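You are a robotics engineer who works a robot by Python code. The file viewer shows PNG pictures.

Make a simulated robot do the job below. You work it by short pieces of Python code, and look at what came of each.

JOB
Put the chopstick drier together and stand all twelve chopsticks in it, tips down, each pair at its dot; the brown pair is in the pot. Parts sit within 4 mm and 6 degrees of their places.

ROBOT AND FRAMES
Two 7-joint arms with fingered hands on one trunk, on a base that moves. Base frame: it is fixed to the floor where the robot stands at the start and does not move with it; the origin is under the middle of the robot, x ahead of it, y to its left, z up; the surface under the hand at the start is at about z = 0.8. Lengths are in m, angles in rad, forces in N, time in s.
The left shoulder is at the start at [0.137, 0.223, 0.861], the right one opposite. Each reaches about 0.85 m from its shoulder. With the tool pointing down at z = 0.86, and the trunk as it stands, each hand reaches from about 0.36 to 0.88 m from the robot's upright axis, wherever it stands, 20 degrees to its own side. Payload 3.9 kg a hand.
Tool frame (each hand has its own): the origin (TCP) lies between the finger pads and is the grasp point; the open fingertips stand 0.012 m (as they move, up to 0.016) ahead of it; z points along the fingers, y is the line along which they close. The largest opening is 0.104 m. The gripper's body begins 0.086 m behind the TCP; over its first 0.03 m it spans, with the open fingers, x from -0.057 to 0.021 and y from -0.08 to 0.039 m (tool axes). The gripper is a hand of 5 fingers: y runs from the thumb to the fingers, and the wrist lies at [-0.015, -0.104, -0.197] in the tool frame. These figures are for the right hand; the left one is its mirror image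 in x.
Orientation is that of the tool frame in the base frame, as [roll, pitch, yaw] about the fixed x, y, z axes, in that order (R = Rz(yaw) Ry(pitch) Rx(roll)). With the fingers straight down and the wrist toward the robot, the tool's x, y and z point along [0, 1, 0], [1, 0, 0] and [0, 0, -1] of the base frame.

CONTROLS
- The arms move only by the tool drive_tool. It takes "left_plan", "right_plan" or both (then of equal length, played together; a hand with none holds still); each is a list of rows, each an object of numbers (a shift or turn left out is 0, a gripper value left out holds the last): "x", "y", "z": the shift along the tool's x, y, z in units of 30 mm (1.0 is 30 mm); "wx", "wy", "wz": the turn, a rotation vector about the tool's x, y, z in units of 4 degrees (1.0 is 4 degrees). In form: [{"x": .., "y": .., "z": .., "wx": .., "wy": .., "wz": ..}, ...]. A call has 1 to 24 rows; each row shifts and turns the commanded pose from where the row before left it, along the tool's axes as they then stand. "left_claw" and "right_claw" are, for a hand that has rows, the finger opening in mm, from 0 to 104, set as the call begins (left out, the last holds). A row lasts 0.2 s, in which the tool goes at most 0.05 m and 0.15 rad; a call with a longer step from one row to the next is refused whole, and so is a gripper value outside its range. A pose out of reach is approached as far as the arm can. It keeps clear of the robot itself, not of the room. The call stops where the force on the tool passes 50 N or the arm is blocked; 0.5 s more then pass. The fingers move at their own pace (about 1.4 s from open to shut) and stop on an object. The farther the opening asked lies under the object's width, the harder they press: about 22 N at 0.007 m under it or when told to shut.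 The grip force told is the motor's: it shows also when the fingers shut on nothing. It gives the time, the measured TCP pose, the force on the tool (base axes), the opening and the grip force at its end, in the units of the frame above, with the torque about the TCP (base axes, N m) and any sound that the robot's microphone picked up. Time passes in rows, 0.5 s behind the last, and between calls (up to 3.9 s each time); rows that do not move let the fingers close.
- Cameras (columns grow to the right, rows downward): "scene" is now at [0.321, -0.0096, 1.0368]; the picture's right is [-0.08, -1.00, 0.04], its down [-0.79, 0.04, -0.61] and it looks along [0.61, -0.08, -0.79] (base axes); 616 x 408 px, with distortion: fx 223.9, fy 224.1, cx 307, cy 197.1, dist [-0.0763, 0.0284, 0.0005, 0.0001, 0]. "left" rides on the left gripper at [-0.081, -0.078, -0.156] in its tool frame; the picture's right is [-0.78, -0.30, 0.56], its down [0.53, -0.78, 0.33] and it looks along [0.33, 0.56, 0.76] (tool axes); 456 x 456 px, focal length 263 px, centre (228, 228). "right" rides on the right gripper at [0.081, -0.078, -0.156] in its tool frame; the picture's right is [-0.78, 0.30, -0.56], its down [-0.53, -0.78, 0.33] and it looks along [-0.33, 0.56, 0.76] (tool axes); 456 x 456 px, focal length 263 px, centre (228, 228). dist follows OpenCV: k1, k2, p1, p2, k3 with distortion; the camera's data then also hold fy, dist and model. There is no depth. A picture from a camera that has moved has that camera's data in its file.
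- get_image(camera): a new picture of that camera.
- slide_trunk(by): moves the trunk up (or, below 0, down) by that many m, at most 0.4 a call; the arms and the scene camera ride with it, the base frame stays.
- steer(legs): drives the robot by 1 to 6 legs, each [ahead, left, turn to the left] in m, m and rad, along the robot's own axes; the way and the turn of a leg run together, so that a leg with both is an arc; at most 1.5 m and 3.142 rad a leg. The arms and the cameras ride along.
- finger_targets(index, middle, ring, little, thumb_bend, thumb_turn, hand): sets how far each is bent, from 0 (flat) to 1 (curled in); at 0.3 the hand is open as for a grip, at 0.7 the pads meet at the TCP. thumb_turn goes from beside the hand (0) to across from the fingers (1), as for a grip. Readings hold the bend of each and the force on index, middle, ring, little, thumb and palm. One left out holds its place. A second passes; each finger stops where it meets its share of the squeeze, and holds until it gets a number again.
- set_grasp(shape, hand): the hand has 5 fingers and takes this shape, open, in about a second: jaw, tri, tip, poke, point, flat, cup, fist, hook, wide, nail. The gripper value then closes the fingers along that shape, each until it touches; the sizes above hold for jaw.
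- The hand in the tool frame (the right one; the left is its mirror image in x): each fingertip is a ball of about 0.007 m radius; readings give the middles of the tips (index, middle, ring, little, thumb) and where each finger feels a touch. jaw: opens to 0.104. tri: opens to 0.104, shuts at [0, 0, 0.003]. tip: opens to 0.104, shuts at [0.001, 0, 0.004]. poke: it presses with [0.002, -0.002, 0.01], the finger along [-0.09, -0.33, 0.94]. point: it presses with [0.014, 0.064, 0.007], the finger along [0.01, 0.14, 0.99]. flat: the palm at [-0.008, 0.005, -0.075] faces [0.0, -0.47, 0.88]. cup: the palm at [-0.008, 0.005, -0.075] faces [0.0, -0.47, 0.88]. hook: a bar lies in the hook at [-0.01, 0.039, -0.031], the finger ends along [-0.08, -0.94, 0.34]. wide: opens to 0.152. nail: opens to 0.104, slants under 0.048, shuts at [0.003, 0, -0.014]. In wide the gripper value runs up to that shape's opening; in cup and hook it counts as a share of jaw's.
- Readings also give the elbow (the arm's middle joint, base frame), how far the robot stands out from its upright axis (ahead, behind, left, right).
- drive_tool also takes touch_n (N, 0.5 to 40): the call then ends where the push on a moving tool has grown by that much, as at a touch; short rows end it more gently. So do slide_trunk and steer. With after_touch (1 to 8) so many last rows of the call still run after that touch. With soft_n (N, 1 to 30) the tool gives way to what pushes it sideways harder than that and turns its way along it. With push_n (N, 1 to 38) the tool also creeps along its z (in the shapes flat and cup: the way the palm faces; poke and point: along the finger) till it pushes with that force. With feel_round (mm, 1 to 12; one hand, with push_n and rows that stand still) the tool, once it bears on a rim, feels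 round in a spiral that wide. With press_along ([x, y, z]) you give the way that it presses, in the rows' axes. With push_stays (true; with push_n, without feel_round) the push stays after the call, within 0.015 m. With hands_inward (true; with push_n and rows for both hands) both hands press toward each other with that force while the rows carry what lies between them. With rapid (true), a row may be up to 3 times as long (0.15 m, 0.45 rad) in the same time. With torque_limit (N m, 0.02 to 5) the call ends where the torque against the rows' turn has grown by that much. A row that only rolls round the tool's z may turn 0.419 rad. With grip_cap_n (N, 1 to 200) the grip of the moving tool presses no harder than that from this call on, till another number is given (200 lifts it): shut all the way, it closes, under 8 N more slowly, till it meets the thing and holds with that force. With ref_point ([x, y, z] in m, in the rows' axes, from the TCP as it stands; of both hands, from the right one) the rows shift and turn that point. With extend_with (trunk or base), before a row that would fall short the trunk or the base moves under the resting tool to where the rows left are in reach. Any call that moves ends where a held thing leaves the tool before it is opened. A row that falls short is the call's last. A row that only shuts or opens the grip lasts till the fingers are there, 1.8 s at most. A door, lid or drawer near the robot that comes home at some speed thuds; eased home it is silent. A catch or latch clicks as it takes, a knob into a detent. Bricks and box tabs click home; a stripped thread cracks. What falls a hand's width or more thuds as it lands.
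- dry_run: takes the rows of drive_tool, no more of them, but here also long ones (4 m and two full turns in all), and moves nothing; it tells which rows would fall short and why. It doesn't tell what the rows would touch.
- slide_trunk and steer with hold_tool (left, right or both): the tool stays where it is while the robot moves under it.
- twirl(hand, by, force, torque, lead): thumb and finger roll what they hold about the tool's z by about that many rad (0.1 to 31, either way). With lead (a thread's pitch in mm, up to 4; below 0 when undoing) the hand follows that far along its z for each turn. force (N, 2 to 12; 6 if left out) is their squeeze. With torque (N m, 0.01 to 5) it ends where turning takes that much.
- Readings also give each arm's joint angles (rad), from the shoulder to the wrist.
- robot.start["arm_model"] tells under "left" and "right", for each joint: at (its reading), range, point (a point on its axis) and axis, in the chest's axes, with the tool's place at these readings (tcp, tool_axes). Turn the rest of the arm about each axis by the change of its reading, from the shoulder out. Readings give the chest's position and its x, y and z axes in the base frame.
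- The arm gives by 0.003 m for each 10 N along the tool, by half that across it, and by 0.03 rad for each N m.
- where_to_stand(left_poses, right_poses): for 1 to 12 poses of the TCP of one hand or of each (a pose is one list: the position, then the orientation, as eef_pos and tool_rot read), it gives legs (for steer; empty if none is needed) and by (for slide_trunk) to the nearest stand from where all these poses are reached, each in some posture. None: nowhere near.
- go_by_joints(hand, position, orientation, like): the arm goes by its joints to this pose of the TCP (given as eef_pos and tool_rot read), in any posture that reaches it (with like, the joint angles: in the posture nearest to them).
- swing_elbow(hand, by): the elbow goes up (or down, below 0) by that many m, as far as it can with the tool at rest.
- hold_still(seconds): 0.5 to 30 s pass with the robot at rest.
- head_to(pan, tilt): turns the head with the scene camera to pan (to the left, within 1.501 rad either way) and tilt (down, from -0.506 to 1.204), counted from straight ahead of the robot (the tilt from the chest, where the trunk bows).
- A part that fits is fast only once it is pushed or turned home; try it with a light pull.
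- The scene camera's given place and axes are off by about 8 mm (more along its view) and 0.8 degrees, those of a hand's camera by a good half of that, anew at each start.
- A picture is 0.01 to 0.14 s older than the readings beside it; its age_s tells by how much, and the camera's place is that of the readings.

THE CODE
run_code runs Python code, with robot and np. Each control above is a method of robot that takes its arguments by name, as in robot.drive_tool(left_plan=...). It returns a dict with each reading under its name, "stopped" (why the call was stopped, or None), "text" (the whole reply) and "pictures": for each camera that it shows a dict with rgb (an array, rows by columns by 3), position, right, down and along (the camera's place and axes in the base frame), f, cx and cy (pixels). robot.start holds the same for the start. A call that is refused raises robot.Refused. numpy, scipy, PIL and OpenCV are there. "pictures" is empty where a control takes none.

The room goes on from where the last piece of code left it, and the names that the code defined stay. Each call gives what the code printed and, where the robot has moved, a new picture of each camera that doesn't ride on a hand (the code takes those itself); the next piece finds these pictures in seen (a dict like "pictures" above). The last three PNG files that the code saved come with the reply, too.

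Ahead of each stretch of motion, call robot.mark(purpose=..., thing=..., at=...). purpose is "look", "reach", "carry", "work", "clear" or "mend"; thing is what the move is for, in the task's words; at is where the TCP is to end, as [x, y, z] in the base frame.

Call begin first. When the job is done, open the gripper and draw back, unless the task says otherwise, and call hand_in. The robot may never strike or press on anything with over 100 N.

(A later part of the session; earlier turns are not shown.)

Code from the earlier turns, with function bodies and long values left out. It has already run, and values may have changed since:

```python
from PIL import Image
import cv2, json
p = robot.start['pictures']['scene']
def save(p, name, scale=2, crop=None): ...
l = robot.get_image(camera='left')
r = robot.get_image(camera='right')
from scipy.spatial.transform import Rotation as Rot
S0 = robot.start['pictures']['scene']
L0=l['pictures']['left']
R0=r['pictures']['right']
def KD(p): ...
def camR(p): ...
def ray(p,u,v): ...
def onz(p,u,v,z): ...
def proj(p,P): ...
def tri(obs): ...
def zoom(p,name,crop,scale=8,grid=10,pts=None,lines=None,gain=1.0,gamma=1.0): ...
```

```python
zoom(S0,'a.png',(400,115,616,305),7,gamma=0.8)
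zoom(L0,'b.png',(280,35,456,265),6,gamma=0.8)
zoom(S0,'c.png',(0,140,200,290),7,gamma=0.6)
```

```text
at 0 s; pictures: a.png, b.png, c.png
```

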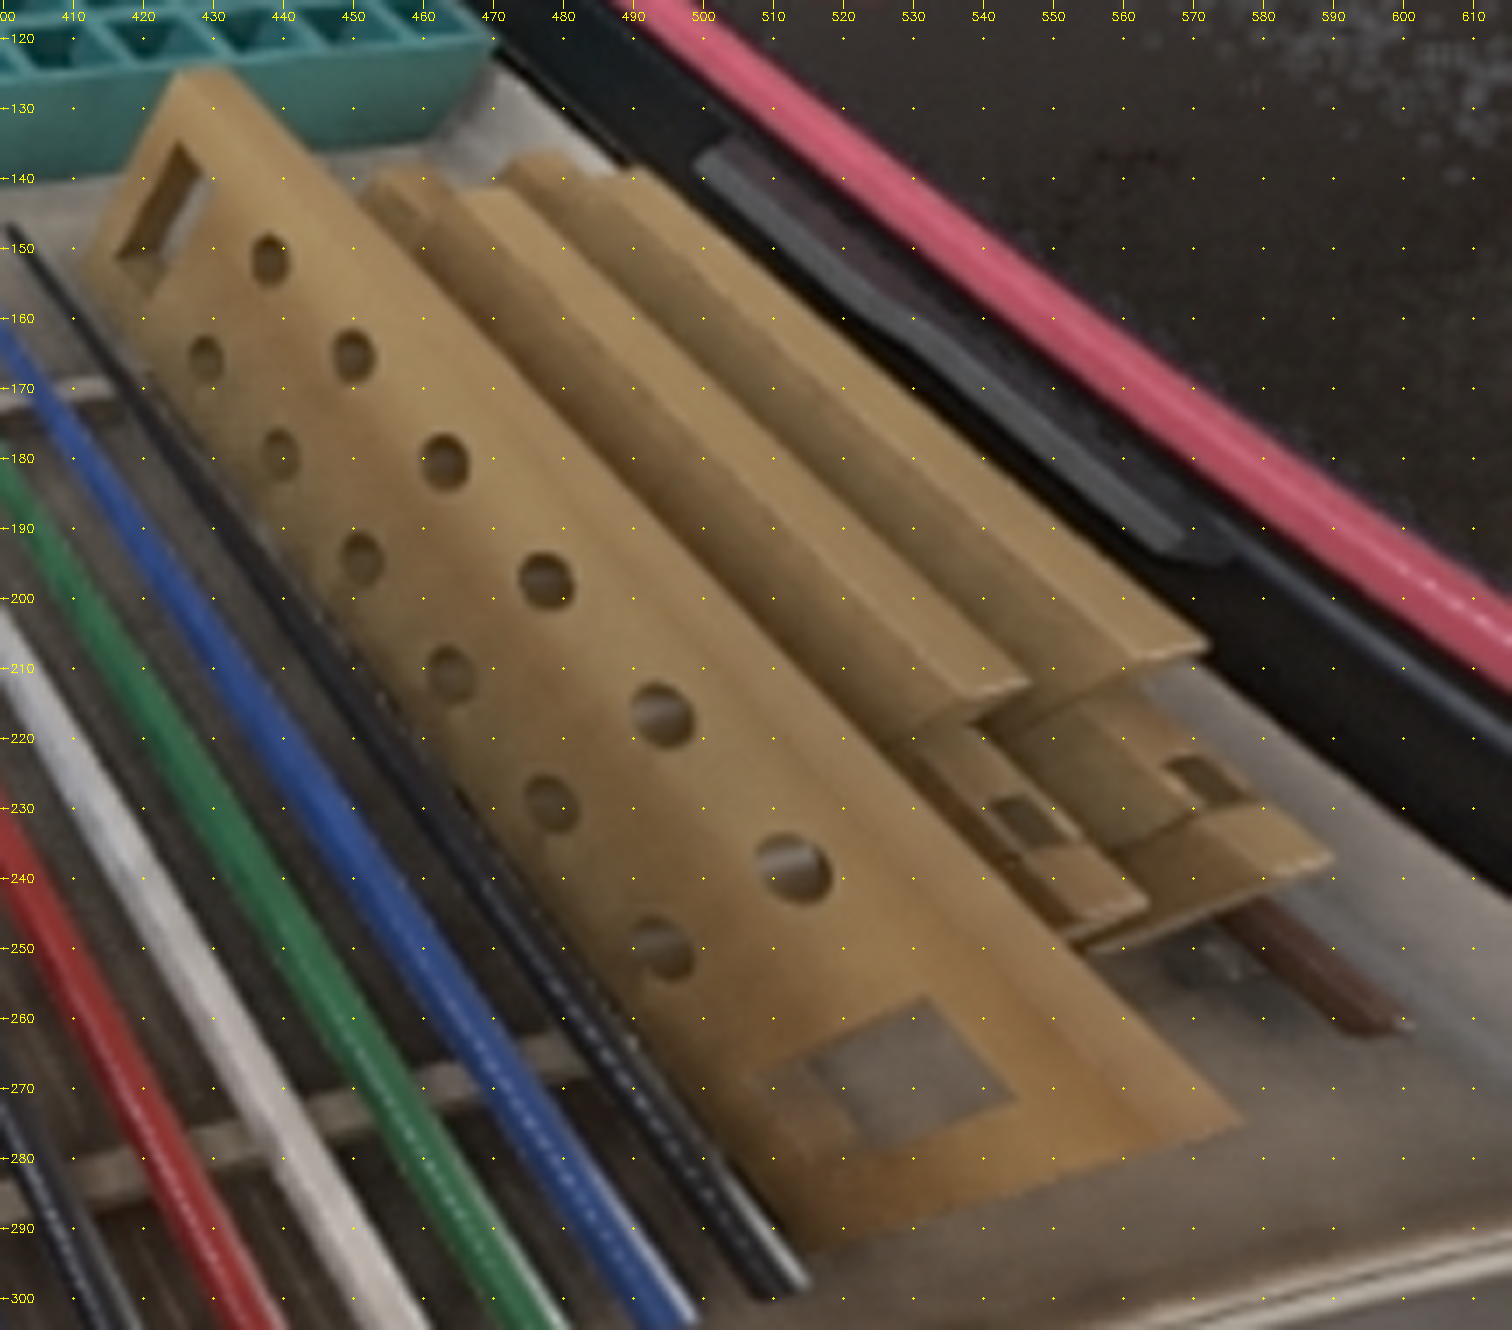

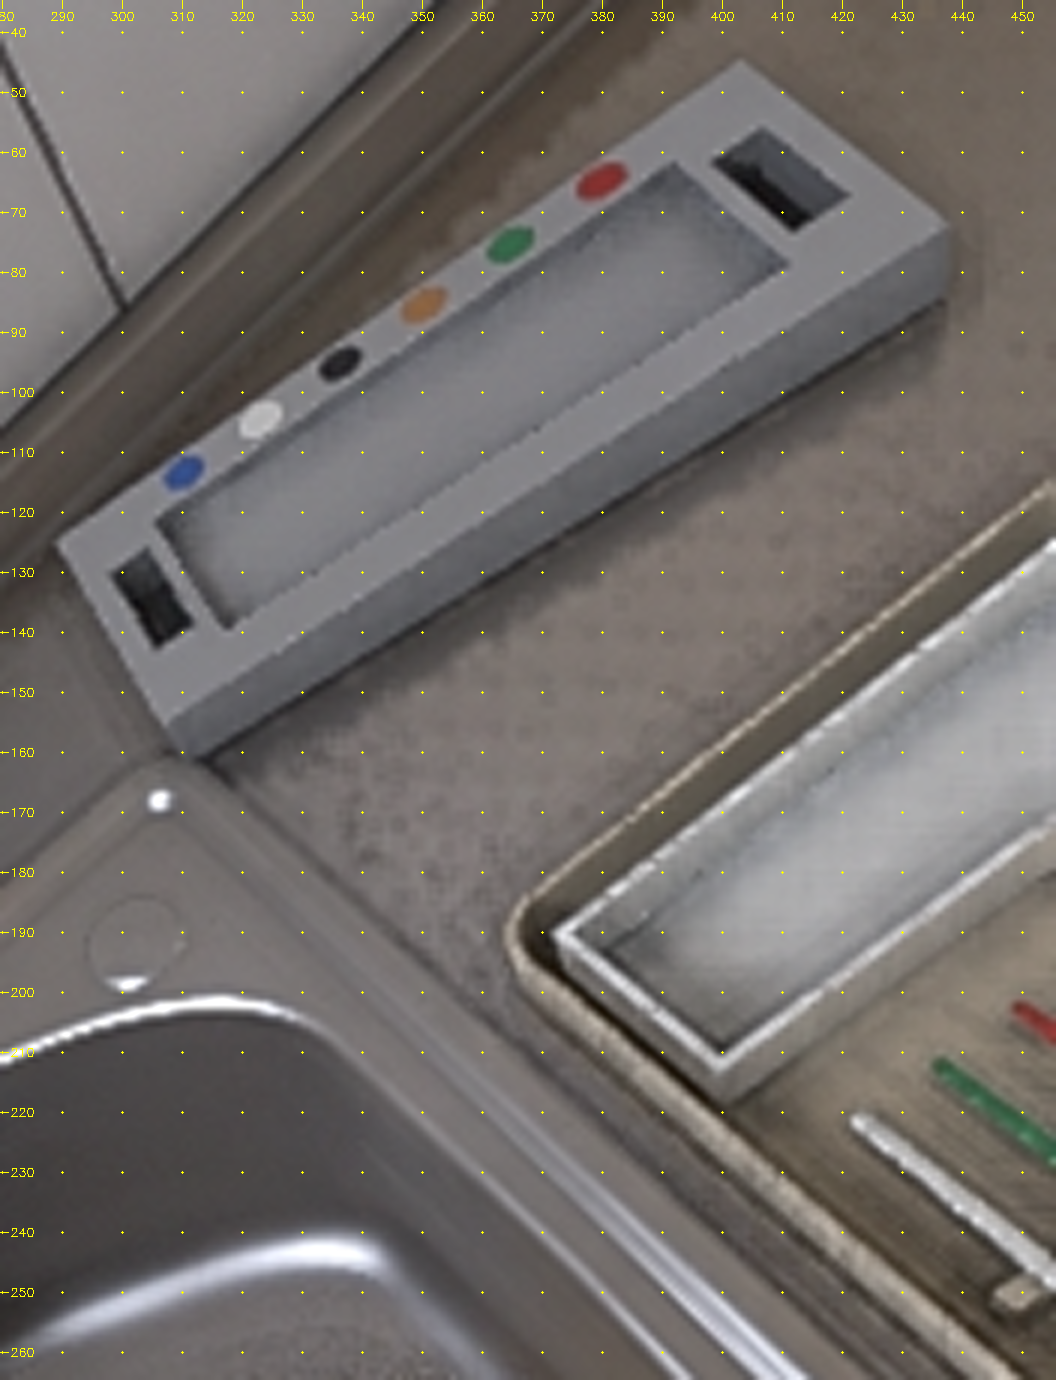

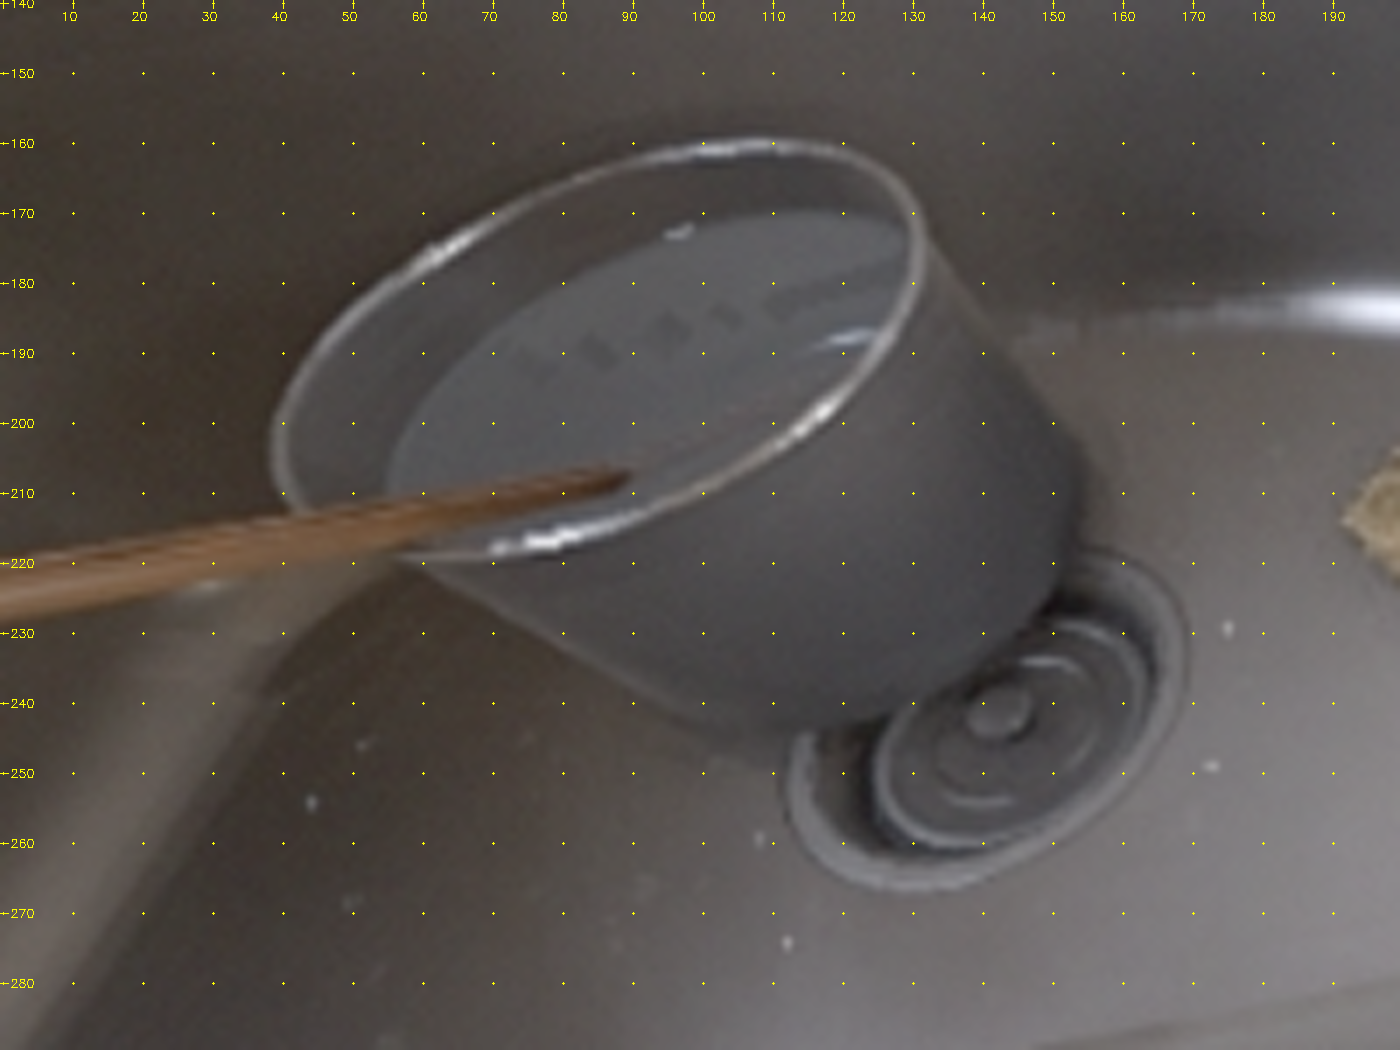

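```python
def Z(p,crop,scale):
    return lambda x,y:(p,crop[0]+(x+0.5)/scale-0.5,crop[1]+(y+0.5)/scale-0.5)
sa=Z(S0,(240,55),6); rb=Z(R0,(0,10),6); lb=Z(L0,(280,35),6); sb=Z(S0,(400,115),7); rc=Z(R0,(70,185),6)
F={
'bBL':[sa(105,72),rb(597,50),lb(56,541)],
'bBR':[sa(705,96),rb(1176,580),lb(741,59)],
'bFR':[sa(745,213),rb(1037,722),lb(949,227)],
'bFL':[sa(66,186),rb(383,143),lb(167,723)],
'blue':[sa(223,82),rb(710,173),lb(184,472)],
'white':[sa(297,86),rb(783,241),lb(260,419)],
'black':[sa(370,89),rb(856,307),lb(340,363)],
'orange':[sa(444,93),rb(927,374),lb(424,304)],
'green':[sa(517,95),rb(995,436),lb(510,244)],
'red':[sa(589,98),rb(1062,497),lb(601,181)],
'rBL':[sa(180,96),rb(648,146),lb(154,522)],
'rBR':[sa(636,114),rb(1082,545),lb(675,161)],
'rFL':[sa(162,163),rb(524,205),lb(228,630)],
'rFR':[sa(655,184),lb(792,263)],
'sL_BL':[sa(120,102),rb(569,99),lb(109,572)],
'sL_BR':[sa(160,104),rb(609,135),lb(149,546)],
'sL_FR':[sa(150,152),rb(526,175),lb(194,626)],
'sL_FL':[sa(107,150),rb(483,137),lb(158,649)],
'sR_BL':[sa(652,125),rb(1085,572),lb(711,160)],
'sR_BR':[sa(692,126),rb(1115,601),lb(762,126)],
'sR_FR':[sa(706,175),rb(1066,654),lb(851,194)],
'sR_FL':[sa(663,173),rb(1034,625),lb(795,233)],
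'tBL':[sa(201,415),rb(212,492),lb(553,935)],
'tBR':[sa(773,365),rb(866,866)],
'tFR':[sa(851,474),rb(795,1008)],
'tFL':[sa(238,541),rb(73,636),lb(720,1070)],
'gBL':[sa(840,339),rb(928,892)],
'gBR':[sa(1290,311),rb(1385,1145)],
'gFR':[sa(1385,396),rb(1355,1268)],
'gFL':[sa(912,432),rb(868,1020)],
'tip1':[sa(311,630),rb(80,772),lb(856,1120)],
'tip2':[sa(390,620),rb(183,825),lb(937,1064)],
'tip3':[sa(468,611),rb(278,872),lb(1017,1007)],
'tip4':[sa(545,601),rb(369,915)],
'tip5':[sa(620,593),rb(456,958)],
'tip6':[sa(693,584),rb(539,997)],
'tip7':[sa(765,576),rb(620,1036)],
'tip8':[sa(835,567),rb(696,1074)],
'tip9':[sa(902,559),rb(770,1110)],
'tip10':[sa(968,552),rb(841,1145)],
'pl_far_R':[sb(228,66),rc(592,93)],
'pl_far_L':[sb(180,70),rc(545,77)],
'pl_near_R':[sb(1245,1120),rc(222,1097)],
'pl_near_L':[sb(1135,1150),rc(135,1080)],
'p1_sh_R':[sb(1030,682),rc(515,820)],
'p1_sh_L':[sb(965,700),rc(452,800)],
'p2_sh_R':[sb(1212,647),rc(667,862)],
'p2_sh_L':[sb(1135,665),rc(605,845)],
'p1_end_R':[sb(1148,903),rc(447,977)],
'p2_end_R':[sb(1335,857),rc(602,1019)],
'p1_hole':[sb(1030,820),rc(438,888)],
'p2_hole':[sb(1205,780),rc(592,930)],
'p1_fsh_R':[sb(512,188),rc(668,305)],
'p2_fsh_R':[sb(645,166),rc(792,365)],
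'p1_far_R':[sb(432,168),rc(668,255)],
'p2_far_R':[sb(562,150),rc(786,317)],
'peg1_near':[sb(1378,1030),rc(625,1125)],
'peg2_L':[sa(914,297),rb(1172,912)],
'peg2_R':[sa(1098,290),rb(1350,1018)],
}
for k,o in F.items():
    P,e=tri(o); print(k,np.round(P,4),[list(x) for x in e])
```

```text
bBL [0.8749 0.0504 0.8223] [[np.float64(1.3), np.float64(-1.8)], [np.float64(2.0), np.float64(0.4)], [np.float64(-0.9), np.float64(3.9)]]
bBR [ 0.8596 -0.1847  0.8215] [[np.float64(2.5), np.float64(-1.8)], [np.float64(1.1), np.float64(-0.1)], [np.float64(-3.3), np.float64(5.7)]]
bFR [ 0.7573 -0.1745  0.8236] [[np.float64(2.8), np.float64(-1.3)], [np.float64(1.8), np.float64(-1.1)], [np.float64(-3.3), np.float64(6.4)]]
bFL [0.7752 0.0563 0.8245] [[np.float64(1.6), np.float64(-1.7)], [np.float64(1.8), np.float64(0.4)], [np.float64(-1.1), np.float64(3.6)]]
blue [0.8629 0.0045 0.8231] [[np.float64(1.6), np.float64(-1.7)], [np.float64(1.6), np.float64(0.3)], [np.float64(-1.3), np.float64(4.0)]]
white [ 0.8609 -0.0236  0.8227] [[np.float64(1.6), np.float64(-1.9)], [np.float64(1.6), np.float64(0.3)], [np.float64(-1.5), np.float64(4.3)]]
black [ 0.8592 -0.0519  0.8225] [[np.float64(1.9), np.float64(-1.9)], [np.float64(1.5), np.float64(0.3)], [np.float64(-1.8), np.float64(4.6)]]
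orange [ 0.8577 -0.0806  0.8218] [[np.float64(2.1), np.float64(-1.8)], [np.float64(1.4), np.float64(0.0)], [np.float64(-2.1), np.float64(4.9)]]
green [ 0.8556 -0.1089  0.822 ] [[np.float64(2.2), np.float64(-1.7)], [np.float64(1.4), np.float64(-0.1)], [np.float64(-2.3), np.float64(5.1)]]
red [ 0.8539 -0.1373  0.8219] [[np.float64(2.5), np.float64(-1.7)], [np.float64(1.2), np.float64(-0.2)], [np.float64(-2.8), np.float64(5.3)]]
rBL [0.8546 0.0211 0.8213] [[np.float64(1.4), np.float64(-1.8)], [np.float64(1.6), np.float64(0.5)], [np.float64(-1.2), np.float64(3.7)]]
rBR [ 0.8408 -0.1527  0.8219] [[np.float64(2.3), np.float64(-1.8)], [np.float64(1.5), np.float64(-0.1)], [np.float64(-2.8), np.float64(5.7)]]
rFL [0.7924 0.0249 0.8242] [[np.float64(1.6), np.float64(-1.8)], [np.float64(1.7), np.float64(0.4)], [np.float64(-1.3), np.float64(3.8)]]
rFR [ 0.7884 -0.1516  0.8184] [[np.float64(3.2), np.float64(-1.3)], [np.float64(-3.8), np.float64(3.8)]]
sL_BL [0.8463 0.0427 0.8227] [[np.float64(1.4), np.float64(-1.8)], [np.float64(1.9), np.float64(0.4)], [np.float64(-1.1), np.float64(4.0)]]
sL_BR [0.844  0.0279 0.8233] [[np.float64(1.4), np.float64(-2.0)], [np.float64(1.9), np.float64(0.6)], [np.float64(-1.2), np.float64(4.1)]]
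sL_FR [0.8041 0.031  0.8229] [[np.float64(0.9), np.float64(-1.8)], [np.float64(1.8), np.float64(0.9)], [np.float64(-1.0), np.float64(3.3)]]
sL_FL [0.8042 0.0449 0.8238] [[np.float64(1.4), np.float64(-1.9)], [np.float64(1.7), np.float64(0.8)], [np.float64(-1.2), np.float64(3.6)]]
sR_BL [ 0.8329 -0.1583  0.8208] [[np.float64(2.6), np.float64(-1.6)], [np.float64(1.5), np.float64(-0.6)], [np.float64(-3.0), np.float64(5.9)]]
sR_BR [ 0.8301 -0.1722  0.822 ] [[np.float64(2.4), np.float64(-1.6)], [np.float64(1.6), np.float64(-0.6)], [np.float64(-2.9), np.float64(6.1)]]
sR_FR [ 0.7897 -0.1693  0.8225] [[np.float64(3.0), np.float64(-1.8)], [np.float64(1.1), np.float64(-0.1)], [np.float64(-3.9), np.float64(5.8)]]
sR_FL [ 0.792  -0.1549  0.8213] [[np.float64(3.3), np.float64(-1.5)], [np.float64(0.7), np.float64(-0.3)], [np.float64(-3.8), np.float64(5.2)]]
tBL [0.6373 0.0093 0.8263] [[np.float64(1.5), np.float64(-1.6)], [np.float64(2.0), np.float64(0.1)], [np.float64(-1.2), np.float64(3.5)]]
tBR [ 0.6671 -0.1571  0.8177] [[np.float64(0.5), np.float64(0.6)], [np.float64(-0.1), np.float64(-0.8)]]
tFR [ 0.6108 -0.1644  0.8193] [[np.float64(0.8), np.float64(1.0)], [np.float64(-0.1), np.float64(-1.3)]]
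tFL [5.807e-01 2.000e-04 8.287e-01] [[np.float64(1.0), np.float64(-1.5)], [np.float64(2.9), np.float64(-0.2)], [np.float64(-0.6), np.float64(3.8)]]
gBL [ 0.6659 -0.1752  0.8268] [[np.float64(0.6), np.float64(0.8)], [np.float64(-0.1), np.float64(-1.1)]]
gBR [ 0.6984 -0.3429  0.82  ] [[np.float64(0.5), np.float64(0.6)], [np.float64(0.0), np.float64(-0.8)]]
gFR [ 0.6483 -0.349   0.8202] [[np.float64(1.0), np.float64(1.2)], [np.float64(0.1), np.float64(-1.4)]]
gFL [ 0.6161 -0.1813  0.8281] [[np.float64(1.2), np.float64(1.5)], [np.float64(-0.1), np.float64(-1.9)]]
tip1 [ 0.5575 -0.0167  0.8195] [[np.float64(1.3), np.float64(-0.9)], [np.float64(2.5), np.float64(-0.9)], [np.float64(-0.6), np.float64(3.5)]]
tip2 [ 0.5606 -0.0368  0.8187] [[np.float64(2.1), np.float64(-0.7)], [np.float64(2.0), np.float64(-1.4)], [np.float64(-1.2), np.float64(3.8)]]
tip3 [ 0.5638 -0.0566  0.818 ] [[np.float64(2.4), np.float64(-0.7)], [np.float64(1.9), np.float64(-1.5)], [np.float64(-1.6), np.float64(4.0)]]
tip4 [ 0.5667 -0.0738  0.815 ] [[np.float64(0.8), np.float64(1.0)], [np.float64(-0.2), np.float64(-1.3)]]
tip5 [ 0.5704 -0.0937  0.8137] [[np.float64(0.9), np.float64(1.1)], [np.float64(-0.2), np.float64(-1.4)]]
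tip6 [ 0.5741 -0.1135  0.8129] [[np.float64(0.9), np.float64(1.1)], [np.float64(-0.1), np.float64(-1.4)]]
tip7 [ 0.5779 -0.1337  0.8118] [[np.float64(0.9), np.float64(1.1)], [np.float64(-0.1), np.float64(-1.4)]]
tip8 [ 0.581  -0.1538  0.8115] [[np.float64(1.0), np.float64(1.3)], [np.float64(-0.1), np.float64(-1.6)]]
tip9 [ 0.5848 -0.174   0.8105] [[np.float64(1.1), np.float64(1.4)], [np.float64(-0.1), np.float64(-1.7)]]
tip10 [ 0.5884 -0.1944  0.8096] [[np.float64(1.1), np.float64(1.4)], [np.float64(-0.0), np.float64(-1.7)]]
pl_far_R [ 0.5927 -0.2302  0.8505] [[np.float64(0.8), np.float64(1.0)], [np.float64(0.0), np.float64(-1.2)]]
pl_far_L [ 0.5886 -0.2171  0.8516] [[np.float64(1.1), np.float64(1.4)], [np.float64(-0.0), np.float64(-1.7)]]
pl_near_R [ 0.3568 -0.2652  0.8529] [[np.float64(9.0), np.float64(7.8)], [np.float64(2.1), np.float64(-6.6)]]
pl_near_L [ 0.3543 -0.2494  0.8516] [[np.float64(8.3), np.float64(7.8)], [np.float64(2.3), np.float64(-6.6)]]
p1_sh_R [ 0.4242 -0.2953  0.8501] [[np.float64(5.6), np.float64(5.0)], [np.float64(1.0), np.float64(-5.2)]]
p1_sh_L [ 0.4216 -0.2803  0.8508] [[np.float64(4.9), np.float64(4.7)], [np.float64(1.0), np.float64(-4.9)]]
p2_sh_R [ 0.4302 -0.3335  0.849 ] [[np.float64(5.8), np.float64(4.6)], [np.float64(0.7), np.float64(-4.8)]]
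p2_sh_L [ 0.4276 -0.3178  0.8487] [[np.float64(5.5), np.float64(4.6)], [np.float64(0.8), np.float64(-4.8)]]
p1_end_R [ 0.3918 -0.3001  0.838 ] [[np.float64(6.5), np.float64(5.7)], [np.float64(1.3), np.float64(-5.5)]]
p2_end_R [ 0.3973 -0.3377  0.8373] [[np.float64(8.2), np.float64(6.2)], [np.float64(1.1), np.float64(-5.9)]]
p1_hole [ 0.4059 -0.2891  0.8404] [[np.float64(5.1), np.float64(4.8)], [np.float64(1.1), np.float64(-4.8)]]
p2_hole [ 0.4118 -0.3268  0.8387] [[np.float64(5.8), np.float64(4.8)], [np.float64(0.9), np.float64(-4.8)]]
p1_fsh_R [ 0.5508 -0.2749  0.8503] [[np.float64(1.1), np.float64(1.3)], [np.float64(0.1), np.float64(-1.5)]]
p2_fsh_R [ 0.5582 -0.3134  0.8486] [[np.float64(1.9), np.float64(2.1)], [np.float64(0.1), np.float64(-2.5)]]
p1_far_R [ 0.5678 -0.2707  0.8425] [[np.float64(0.9), np.float64(1.1)], [np.float64(0.1), np.float64(-1.2)]]
p2_far_R [ 0.5743 -0.3088  0.8408] [[np.float64(1.6), np.float64(1.9)], [np.float64(0.1), np.float64(-2.2)]]
peg1_near [ 0.3811 -0.3671  0.8048] [[np.float64(7.2), np.float64(5.6)], [np.float64(1.0), np.float64(-5.1)]]
peg2_L [ 0.759  -0.2442  0.7868] [[np.float64(0.9), np.float64(1.2)], [np.float64(-0.1), np.float64(-1.5)]]
peg2_R [ 0.7727 -0.3235  0.7841] [[np.float64(0.6), np.float64(0.8)], [np.float64(-0.0), np.float64(-1.0)]]
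at 0 s; pictures: none, as the robot has not moved
```

```python
from scipy.optimize import least_squares
np.set_printoptions(precision=4,suppress=True,linewidth=160)
S0['cam']='scene';L0['cam']='left';R0['cam']='right'
CAL={'scene':np.zeros(6),'left':np.zeros(6),'right':np.zeros(6)}
def cor(p,cal=None):
    c=(cal or CAL)[p['cam']]
    R=camR(p)  # rows: cam axes in base
    q=dict(p); q['position']=np.array(p['position'])+R.T@c[:3]
    R2=(R.T@Rot.from_rotvec(c[3:6]).as_matrix()).T
    q['right'],q['down'],q['along']=R2
    return q
def BA(F,extra=None,sig=0.4,verbose=True):
    keys=list(F); P0=np.array([tri([(cor(p),u,v) for p,u,v in F[k]])[0] for k in keys])
    cams=['scene','left','right']
    pics={}
    for i,k in enumerate(keys):
        for p,u,v in F[k]:
            pics.setdefault(id(p),[p,[],[]]); pics[id(p)][1].append(i); pics[id(p)][2].append([u,v])
    def res(x):
        cal={c:x[6*i:6*i+6] for i,c in enumerate(cams)}
        P=x[18:].reshape(-1,3); out=[]
        for p,idx,uv in pics.values():
            out.append(((proj(cor(p,cal),P[idx])-uv)/sig).ravel())
        out.append(cal['scene']/np.array([.005,.005,.008,.009,.009,.009]))
        for c in ['left','right']: out.append(cal[c]/np.array([.003,.003,.004,.005,.005,.005]))
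        if extra: out.append(np.array(extra(dict(zip(keys,P)))))
        return np.concatenate(out)
    x0=np.concatenate([CAL[c] for c in cams]+[P0.ravel()])
    s=least_squares(res,x0,loss='soft_l1',f_scale=2.0,x_scale=0.001)
    cal={c:s.x[6*i:6*i+6] for i,c in enumerate(cams)}
    P=dict(zip(keys,s.x[18:].reshape(-1,3)))
    if verbose:
        print(cal,'cost',s.cost)
        for k in keys: print(k,P[k],' '.join(str(np.round(proj(cor(p,cal),P[k])[0]-[u,v],1)) for p,u,v in F[k]))
    return cal,P,s
cal,P,s=BA(F)
```

```text
{'scene': array([-0.0004,  0.0024, -0.0108,  0.0049,  0.015 , -0.0016]), 'left': array([-0.0001, -0.0001, -0.0007, -0.0091, -0.002 ,  0.0039]), 'right': array([ 0.0001, -0.0008,  0.0029,  0.0025,  0.0058,  0.0004])} cost 52.779083350439635
bBL [0.8731 0.0485 0.8251] [ 0.  -0.1] [ 0.1 -0.1] [0.  0.2]
bBR [ 0.8531 -0.1852  0.8279] [-0.3  0.1] [-0.1  0.1] [ 0.1 -0.2]
bFR [ 0.7537 -0.1758  0.8288] [-0.2  0.2] [ 0.8 -0.8] [0.4 0.4]
bFL [0.7753 0.0548 0.8258] [0.6 0. ] [-0.2 -0. ] [-0.2  0. ]
blue [0.8605 0.0025 0.8263] [0.1 0.1] [-0.1 -0.1] [-0. -0.]
white [ 0.8579 -0.0255  0.8265] [-0.  -0.1] [0.1 0. ] [0.  0.1]
black [ 0.8556 -0.0537  0.8268] [ 0.  -0.1] [-0.   0.1] [-0.1  0.1]
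orange [ 0.8536 -0.0824  0.8265] [ 0.1 -0.1] [ 0.1 -0. ] [-0.   0.1]
green [ 0.8511 -0.1104  0.8271] [-0.   0.1] [ 0.  -0.1] [0. 0.]
red [ 0.8487 -0.1387  0.8274] [0.1 0.2] [-0.1 -0.1] [ 0.  -0.1]
rBL [0.8527 0.0192 0.8243] [-0.  0.] [-0.1  0.1] [-0.  -0.2]
rBR [ 0.8356 -0.1538  0.8276] [-0.3 -0. ] [ 0.2 -0. ] [0.2 0.1]
rFL [0.7917 0.0232 0.8263] [ 0.4 -0. ] [-0.2  0. ] [-0.2 -0. ]
rFR [ 0.7774 -0.1495  0.8275] [-0.1  0. ] [ 0. -0.]
sL_BL [0.8449 0.0409 0.8252] [ 0.2 -0. ] [ 0.1 -0.1] [-0.   0.2]
sL_BR [0.8421 0.0261 0.8263] [ 0.  -0.3] [0.1 0.2] [-0.1  0.3]
sL_FR [0.8031 0.0295 0.8252] [-0.4 -0.1] [-0.2  0.4] [ 0.  -0.4]
sL_FL [0.8035 0.0433 0.8258] [ 0.2 -0.2] [-0.2  0.2] [-0.2 -0.1]
sR_BL [ 0.8278 -0.1595  0.8265] [0.1 0.1] [ 0.3 -0.4] [0.1 0.3]
sR_BR [ 0.8251 -0.1733  0.8278] [-0.4  0.1] [ 0.5 -0.4] [0.3 0.2]
sR_FR [ 0.7847 -0.1704  0.8283] [ 0.2 -0.2] [-0.1  0.2] [-0.2  0.1]
sR_FL [ 0.7872 -0.1563  0.8268] [0.7 0.2] [-0.5  0. ] [-0.3 -0.3]
tBL [0.6383 0.0081 0.8262] [ 0.3 -0.1] [-0.3  0.2] [-0.3 -0.2]
tBR [ 0.6613 -0.1611  0.8279] [-0.1 -0.1] [0.  0.1]
tFR [ 0.6064 -0.1685  0.8285] [-0. -0.] [-0.  0.]
tFL [ 0.5818 -0.0007  0.8278] [-0.4 -0.3] [0.2 0.2] [0.1 0.2]
gBL [ 0.6592 -0.1788  0.8378] [0.1 0.1] [-0.  -0.1]
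gBR [ 0.683  -0.3391  0.8385] [-0.3 -0.5] [-0.   0.7]
gFR [ 0.6349 -0.345   0.8383] [-0.2 -0.3] [-0.   0.4]
gFL [ 0.6109 -0.185   0.8383] [0.3 0.4] [ 0.  -0.6]
tip1 [ 0.5588 -0.0179  0.8178] [-0.4  0. ] [0.  0.1] [ 0.2 -0.2]
tip2 [ 0.5617 -0.0385  0.8174] [0.1 0.3] [-0.1 -0.2] [ 0.  -0.2]
tip3 [ 0.5646 -0.0584  0.8173] [0.1 0.3] [-0.  -0.3] [ 0.  -0.1]
tip4 [ 0.5674 -0.0785  0.818 ] [0.1 0.2] [ 0.  -0.2]
tip5 [ 0.5701 -0.0985  0.8179] [0.1 0.1] [ 0.  -0.2]
tip6 [ 0.5729 -0.1182  0.8184] [0. 0.] [ 0. -0.]
tip7 [ 0.5758 -0.1384  0.8186] [-0. -0.] [-0.  0.]
tip8 [ 0.578  -0.1582  0.8195] [0. 0.] [ 0. -0.]
tip9 [ 0.5809 -0.178   0.8196] [0.1 0.1] [ 0.  -0.1]
tip10 [ 0.5835 -0.1979  0.8198] [0.  0.1] [ 0.  -0.1]
pl_far_R [ 0.5854 -0.2321  0.8628] [-0.3 -0.4] [-0.   0.5]
pl_far_L [ 0.5821 -0.2195  0.8631] [0. 0.] [ 0. -0.]
pl_near_R [ 0.354  -0.2659  0.8629] [-0. -0.] [-0.  0.]
pl_near_L [ 0.3517 -0.2507  0.861 ] [-0. -0.] [-0.  0.]
p1_sh_R [ 0.4201 -0.2948  0.8621] [0.2 0.5] [ 0.1 -0.8]
p1_sh_L [ 0.4176 -0.2805  0.8623] [0.1 0.2] [ 0.  -0.3]
p2_sh_R [ 0.4251 -0.3311  0.8628] [0.1 0.1] [ 0.  -0.2]
p2_sh_L [ 0.4228 -0.3162  0.8619] [0.1 0.2] [ 0.  -0.2]
p1_end_R [ 0.3882 -0.2996  0.8499] [0.  0.1] [ 0.  -0.1]
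p2_end_R [ 0.3934 -0.3353  0.8504] [0.1 0.5] [ 0.1 -0.8]
p1_hole [ 0.402  -0.2891  0.8522] [-0.1 -0.2] [-0.   0.3]
p2_hole [ 0.4073 -0.3249  0.8521] [-0.1 -0.2] [-0.   0.2]
p1_fsh_R [ 0.543  -0.2751  0.8639] [-0.3 -0.6] [-0.  1.]
p2_fsh_R [ 0.5493 -0.3115  0.8637] [0. 0.] [ 0. -0.]
p1_far_R [ 0.5597 -0.2712  0.8562] [-0.4 -0.7] [-0.   1.1]
p2_far_R [ 0.5651 -0.3072  0.856 ] [-0.  -0.1] [-0.   0.1]
peg1_near [ 0.377  -0.3637  0.8197] [-0.1 -0.4] [-0.1  0.6]
peg2_L [ 0.7466 -0.2457  0.8023] [0.3 0.4] [ 0.  -0.6]
peg2_R [ 0.7558 -0.3212  0.8033] [-0.1 -0.1] [-0.   0.1]
at 0 s; pictures: none, as the robot has not moved
```

```python
CAL=cal; P0=P
def ortho(p,z,xr,yr,res=0.0005,name=None,gamma=0.8,grid=0.05):
    q=cor(p)
    xs=np.arange(xr[1],xr[0],-res); ys=np.arange(yr[1],yr[0],-res)
    X,Y=np.meshgrid(xs,ys,indexing='ij')
    W=np.stack([X.ravel(),Y.ravel(),np.full(X.size,z)],1)
    uv=proj(q,W).astype(np.float32)
    c=(W-q['position'])@camR(q).T
    bad=(c[:,2]<0.02)|((c[:,0]**2+c[:,1]**2)/c[:,2]**2>4.5)
    uv[bad]=-10
    im=cv2.remap(np.ascontiguousarray(p['rgb']),uv[:,0].reshape(X.shape),uv[:,1].reshape(X.shape),cv2.INTER_CUBIC)
    im=((im/255.)**gamma*255).astype(np.uint8)
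    if grid:
        for x in np.arange(np.ceil(xr[0]/grid)*grid,xr[1],grid):
            r_=int(round((xr[1]-x)/res)); cv2.putText(im,'%.2f'%x,(2,r_+4),0,0.4,(255,255,0),1)
            for y in np.arange(np.ceil(yr[0]/grid)*grid,yr[1],grid):
                cv2.circle(im,(int(round((yr[1]-y)/res)),r_),1,(255,255,0),-1)
        for y in np.arange(np.ceil(yr[0]/grid)*grid,yr[1],grid):
            cv2.putText(im,'%.2f'%y,(int(round((yr[1]-y)/res))-16,12),0,0.4,(255,255,0),1)
    if name: Image.fromarray(im).save(name)
    return im
ortho(S0,0.80,(0.2,1.0),(-0.8,0.5),0.001,'a.png')
ortho(R0,0.80,(0.2,1.0),(-0.8,0.2),0.0008,'b.png')
ortho(L0,0.80,(0.2,1.0),(-0.3,0.7),0.0008,'c.png')
```

```text
at 0 s; pictures: a.png, b.png, c.png
```

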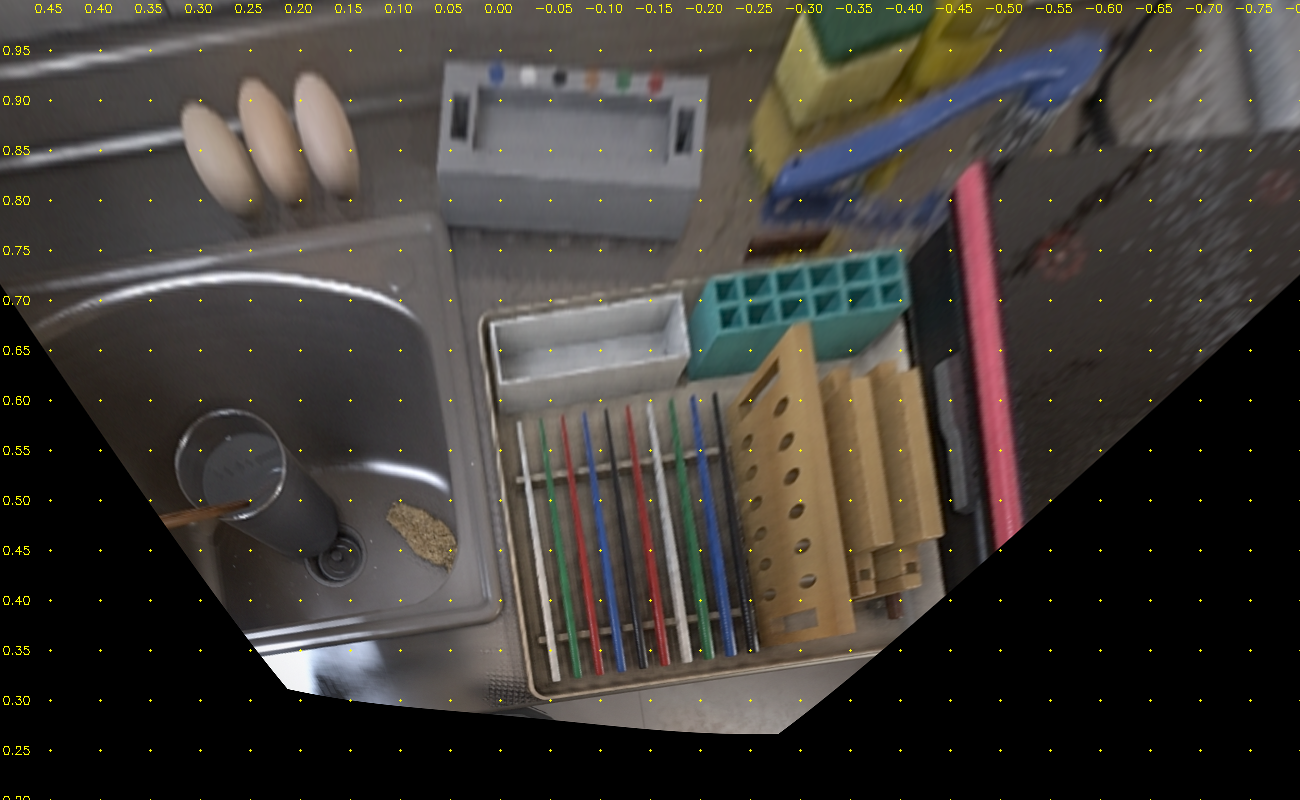

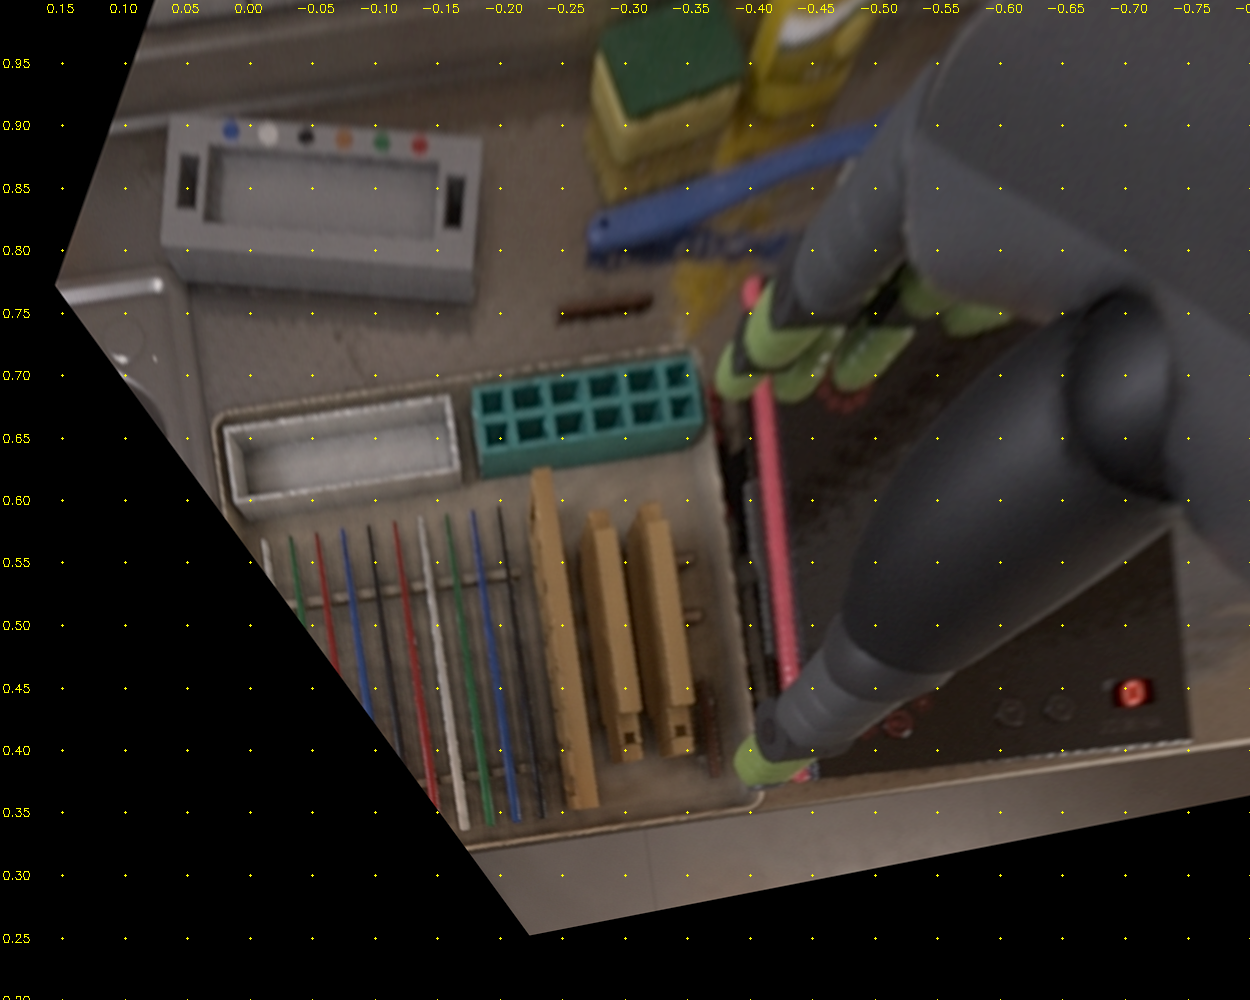

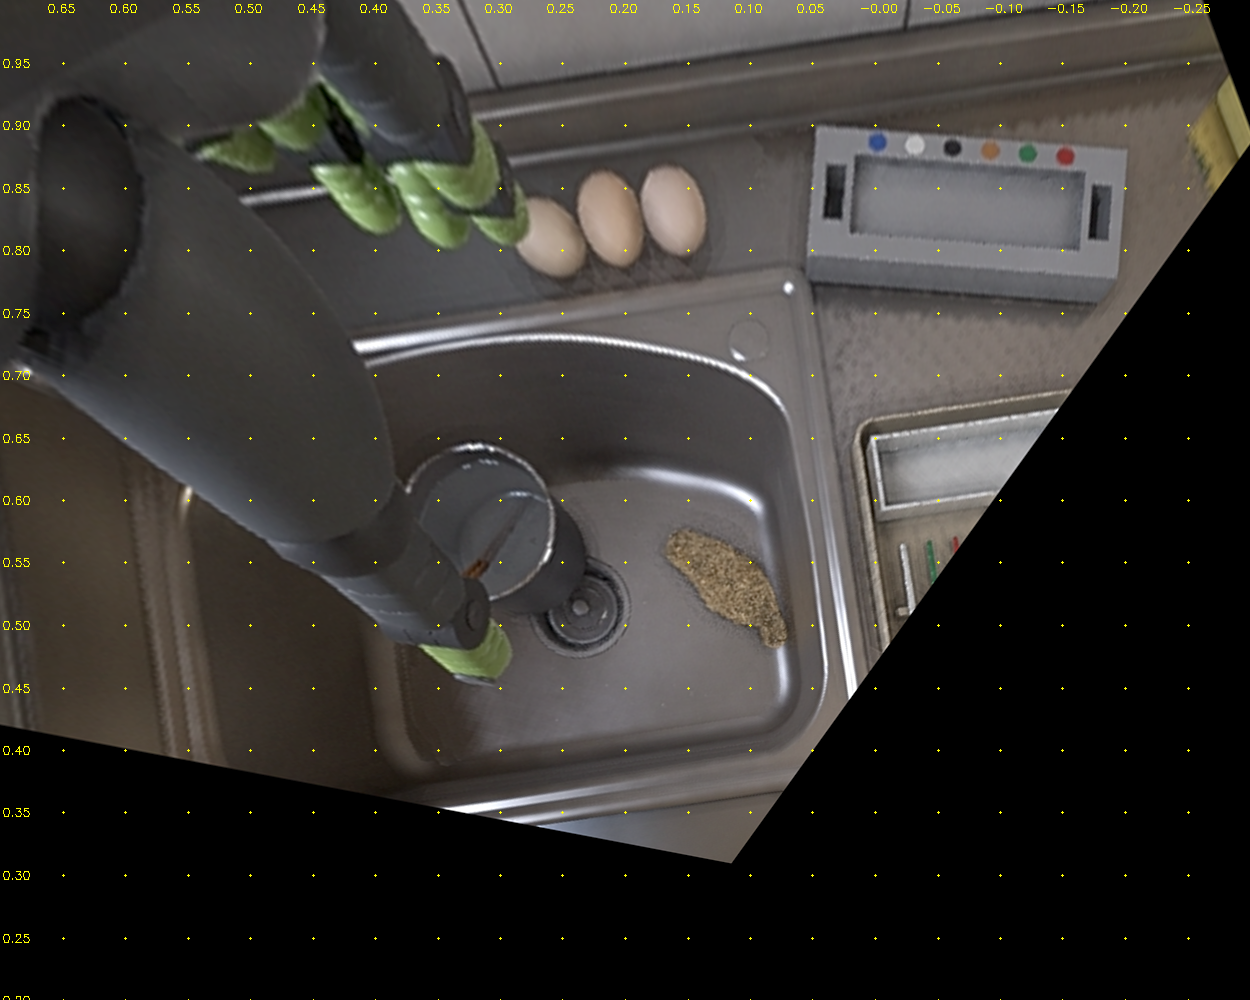

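```python
import time
AM=robot.start['arm_model']
ST=dict(robot.start)
def chestT(st=None):
    st=st or ST
    A=np.array(st['chest axes']).T; U,_,Vt=np.linalg.svd(A); return U@Vt,np.array(st['chest position'])
def fk(hand,q,st=None,full=False):
    m=AM[hand]; R=np.eye(3); t=np.zeros(3); pts=[];axs=[]
    for i in range(7):
        a=np.array(m['axis'][i]); a=a/np.linalg.norm(a); p=np.array(m['point'][i])
        pts.append(R@p+t); axs.append(R@a)
        Ri=Rot.from_rotvec(a*(q[i]-m['at'][i])).as_matrix()
        t=t+R@(p-Ri@p); R=R@Ri
    Rc,tc=chestT(st)
    A=np.array(m['tool_axes']).T; U,_,Vt=np.linalg.svd(A); A=U@Vt
    pos=Rc@(R@np.array(m['tcp'])+t)+tc; Rt=Rc@R@A
    if full: return pos,Rt,np.array(pts)@Rc.T+tc,np.array(axs)@Rc.T
    return pos,Rt
def pose(st,hand): return np.array(st[hand+'_eef_pos']),Rot.from_euler('xyz',st[hand+'_tool_rot']).as_matrix()
def eul(R): return Rot.from_matrix(R).as_euler('xyz')
def ik(hand,pos,R,q0,st=None,it=60,null=0.0):
    q=np.array(q0,float); rg=np.array(AM[hand]['range'])
    for k in range(it):
        p,Rt,pts,axs=fk(hand,q,st,True)
        e=np.concatenate([pos-p,0.3*Rot.from_matrix(R@Rt.T).as_rotvec()])
        if np.linalg.norm(e)<1e-4 and k>3: break
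        J=np.vstack([np.cross(axs,p-pts).T,0.3*axs.T])
        w=np.ones(7)
        for _ in range(3):
            Jw=J*w
            dq=w*(Jw.T@np.linalg.solve(Jw@Jw.T+1e-4*np.eye(6),e))
            hit=((q+dq<rg[:,0])|(q+dq>rg[:,1]))&(w>0)&((q<=rg[:,0]+1e-6)|(q>=rg[:,1]-1e-6))
            if not hit.any(): break
            w[hit]=0
        dq*=min(1,0.3/max(1e-9,np.abs(dq).max()))
        q=np.clip(q+dq,rg[:,0],rg[:,1])
    p,Rt=fk(hand,q,st)
    return q,np.linalg.norm(p-pos),np.linalg.norm(Rot.from_matrix(R@Rt.T).as_rotvec())
for h in ['left','right']:
    p,Rt,pts,axs=fk(h,ST[h+'_joint angles'],None,True); print(h,p,eul(Rt)); print(pts)
def Rzy(z,y):
    z=np.array(z,float); z/=np.linalg.norm(z); y=np.array(y,float); y=y-z*(y@z); y/=np.linalg.norm(y)
    return np.stack([np.cross(y,z),y,z],1)
def PO(p,R): return [float(x) for x in p]+[float(x) for x in eul(R)]
tests={
 'tray place down':([0.814,-0.064,0.835],Rzy([0,0,-1],[1,-0.085,0])),
 'peg down':([0.76,-0.16,0.975],Rzy([0,0,-1],[0.085,1,0])),
 'post handshake':([0.80,0.036,0.92],Rzy([1,-0.085,0],[0,-1,0])),
 'plate':([0.79,-0.064,0.99],Rzy([1,-0.085,0],[0,0,-1])),
 'stick pick':([0.34,-0.05,0.82],Rzy([0,0,-1],[-0.14,1,0])),
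 'stick pick45':([0.34,-0.05,0.82],Rzy([0.7,0.1,-0.7],[-0.14,1,0])),
}
for k,(p,R) in tests.items():
    w=robot.where_to_stand(right_poses=[PO(p,R)]); print(k,w['text'])
```

```text
left [0.4986 0.1561 1.1086] [3.1409 0.0033 1.5723]
[[0.1364 0.1522 0.8626]
 [0.1364 0.2217 0.8625]
 [0.192  0.2712 0.9267]
 [0.3233 0.3701 1.0879]
 [0.3532 0.3156 1.1647]
 [0.394  0.1716 1.3058]
 [0.4271 0.1715 1.2619]]
right [ 0.4224 -0.2693  1.0602] [3.1398 0.0015 1.5719]
[[ 0.1364 -0.1549  0.8625]
 [ 0.1363 -0.2244  0.8625]
 [ 0.1287 -0.296   0.9294]
 [ 0.1236 -0.4534  1.0974]
 [ 0.1861 -0.4078  1.159 ]
 [ 0.3176 -0.2841  1.2572]
 [ 0.3508 -0.2842  1.2134]]
tray place down legs: [[0.075, -0.075, 0.0], [0.0, 0.0, 0.262]]
by: 0.0
peg down legs: [[0.075, -0.075, 0.0], [0.0, 0.0, 1.047]]
by: 0.2
code7:56: UserWarning: Gimbal lock detected. Setting third angle to zero since it is not possible to uniquely determine all angles.
  w=robot.where_to_stand(right_poses=[PO(p,R)]); print(k,w['text'])
post handshake legs: [[0.0, 0.075, 0.0], [0.0, 0.0, 0.262]]
by: 0.0
plate legs: [[0.075, 0.0, 0.0]]
by: 0.0
stick pick legs: []
by: 0.0
stick pick45 legs: []
by: 0.2
at 0 s; pictures: scene
```

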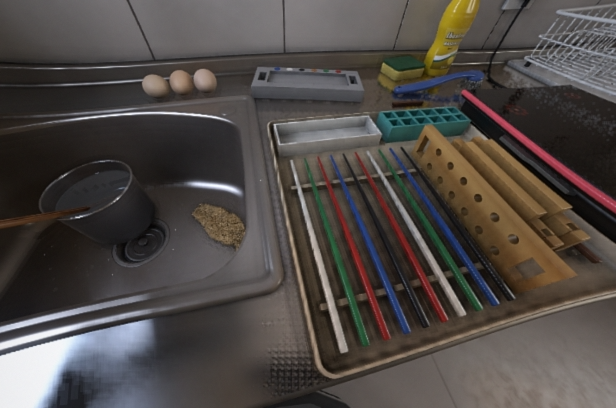

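```python
import warnings; warnings.filterwarnings('ignore')
def row(p0,R0_,p1,R1):
    d=R0_.T@(np.array(p1)-p0)/0.03; w=np.degrees(Rot.from_matrix(R0_.T@R1).as_rotvec())/4
    return dict(x=float(d[0]),y=float(d[1]),z=float(d[2]),wx=float(w[0]),wy=float(w[1]),wz=float(w[2]))
def dry(hand,wps,st=None):
    p,R=pose(st or ST,hand); rows=[]
    for p1,R1 in wps:
        rows.append(row(p,R,p1,R1)); p,R=np.array(p1,float),R1
    return robot.dry_run(**{hand+'_plan':rows})
def Rax(ax,deg): 
    ax=np.array(ax,float); return Rot.from_rotvec(ax/np.linalg.norm(ax)*np.radians(deg)).as_matrix()
Rd=Rzy([0,0,-1],[1,0,0])
for t in [0,10,20]:
    d=dry('right',[([0.814,-0.064,0.9],Rax([0,0,1],-5)@Rax([0,1,0],-t)@Rd),([0.814,-0.064,0.835],Rax([0,0,1],-5)@Rax([0,1,0],-t)@Rd)])
    print(t,d['text'])
print(d.keys())
for k in ['post handshake','plate','stick pick','stick pick45']:
    print(k,dry('right',[tests[k]])['text'])
```

```text
0 right hand would fall short: row 1, 2 (row 1: joint 2 at its end (1 is at the shoulder); short by 0.218 m and 0.035 rad; another posture of the arm reaches the last pose; with extend_with the robot looks for a place from which the rows are in reach)
right fingertips at the last pose, as now bent (base frame): [[0.871, -0.065, 0.833], [0.871, -0.082, 0.832], [0.869, -0.099, 0.836], [0.866, -0.113, 0.856], [0.754, -0.06, 0.834]]
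10 right hand would fall short: row 1, 2 (row 1: joint 2 at its end (1 is at the shoulder); short by 0.196 m and 0.087 rad; another posture of the arm reaches the last pose; with extend_with the robot looks for a place from which the rows are in reach)
right fingertips at the last pose, as now bent (base frame): [[0.871, -0.065, 0.844], [0.871, -0.082, 0.843], [0.868, -0.098, 0.847], [0.862, -0.113, 0.865], [0.755, -0.061, 0.824]]
20 right hand would fall short: row 1, 2 (row 1: joint 2 at its end (1 is at the shoulder); short by 0.172 m and 0.122 rad; another posture of the arm reaches the last pose; with extend_with the robot looks for a place from which the rows are in reach)
right fingertips at the last pose, as now bent (base frame): [[0.869, -0.064, 0.853], [0.869, -0.081, 0.853], [0.866, -0.098, 0.857], [0.856, -0.112, 0.874], [0.758, -0.061, 0.814]]
dict_keys(['stopped', 'text', 'right hand would fall short', 'right fingertips at the last pose, as now bent (base frame)', 'pictures'])
post handshake right hand would fall short: row 1 (row 1: joint 2 at its end (1 is at the shoulder); short by 0.224 m and 0.96 rad; another posture of the arm reaches the last pose; with extend_with the robot looks for a place from which the rows are in reach)
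right fingertips at the last pose, as now bent (base frame): [[0.797, -0.023, 0.927], [0.798, -0.025, 0.91], [0.794, -0.024, 0.893], [0.775, -0.021, 0.878], [0.806, 0.093, 0.921]]
plate right hand would fall short: row 1 (row 1: joint 2 at its end (1 is at the shoulder); short by 0.275 m and 2.007 rad; another posture of the arm reaches the last pose; with extend_with the robot looks for a place from which the rows are in reach)
right fingertips at the last pose, as now bent (base frame): [[0.791, -0.072, 0.933], [0.794, -0.055, 0.932], [0.791, -0.037, 0.932], [0.774, -0.021, 0.934], [0.791, -0.065, 1.05]]
stick pick every row is in reach
right fingertips at the last pose, as now bent (base frame): [[0.325, 0.005, 0.817], [0.342, 0.008, 0.816], [0.359, 0.011, 0.82], [0.374, 0.011, 0.839], [0.347, -0.11, 0.819]]
stick pick45 right hand would fall short: row 1 (row 1: joint 4 at its end (1 is at the shoulder); short by 0.129 m and 0.698 rad; the last pose is in reach with the trunk moved by 0.2 m; with extend_with the robot looks for a place from which the rows are in reach)
right fingertips at the last pose, as now bent (base frame): [[0.329, 0.005, 0.814], [0.341, 0.008, 0.825], [0.35, 0.01, 0.84], [0.348, 0.007, 0.864], [0.349, -0.11, 0.819]]
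at 0 s; pictures: scene
```

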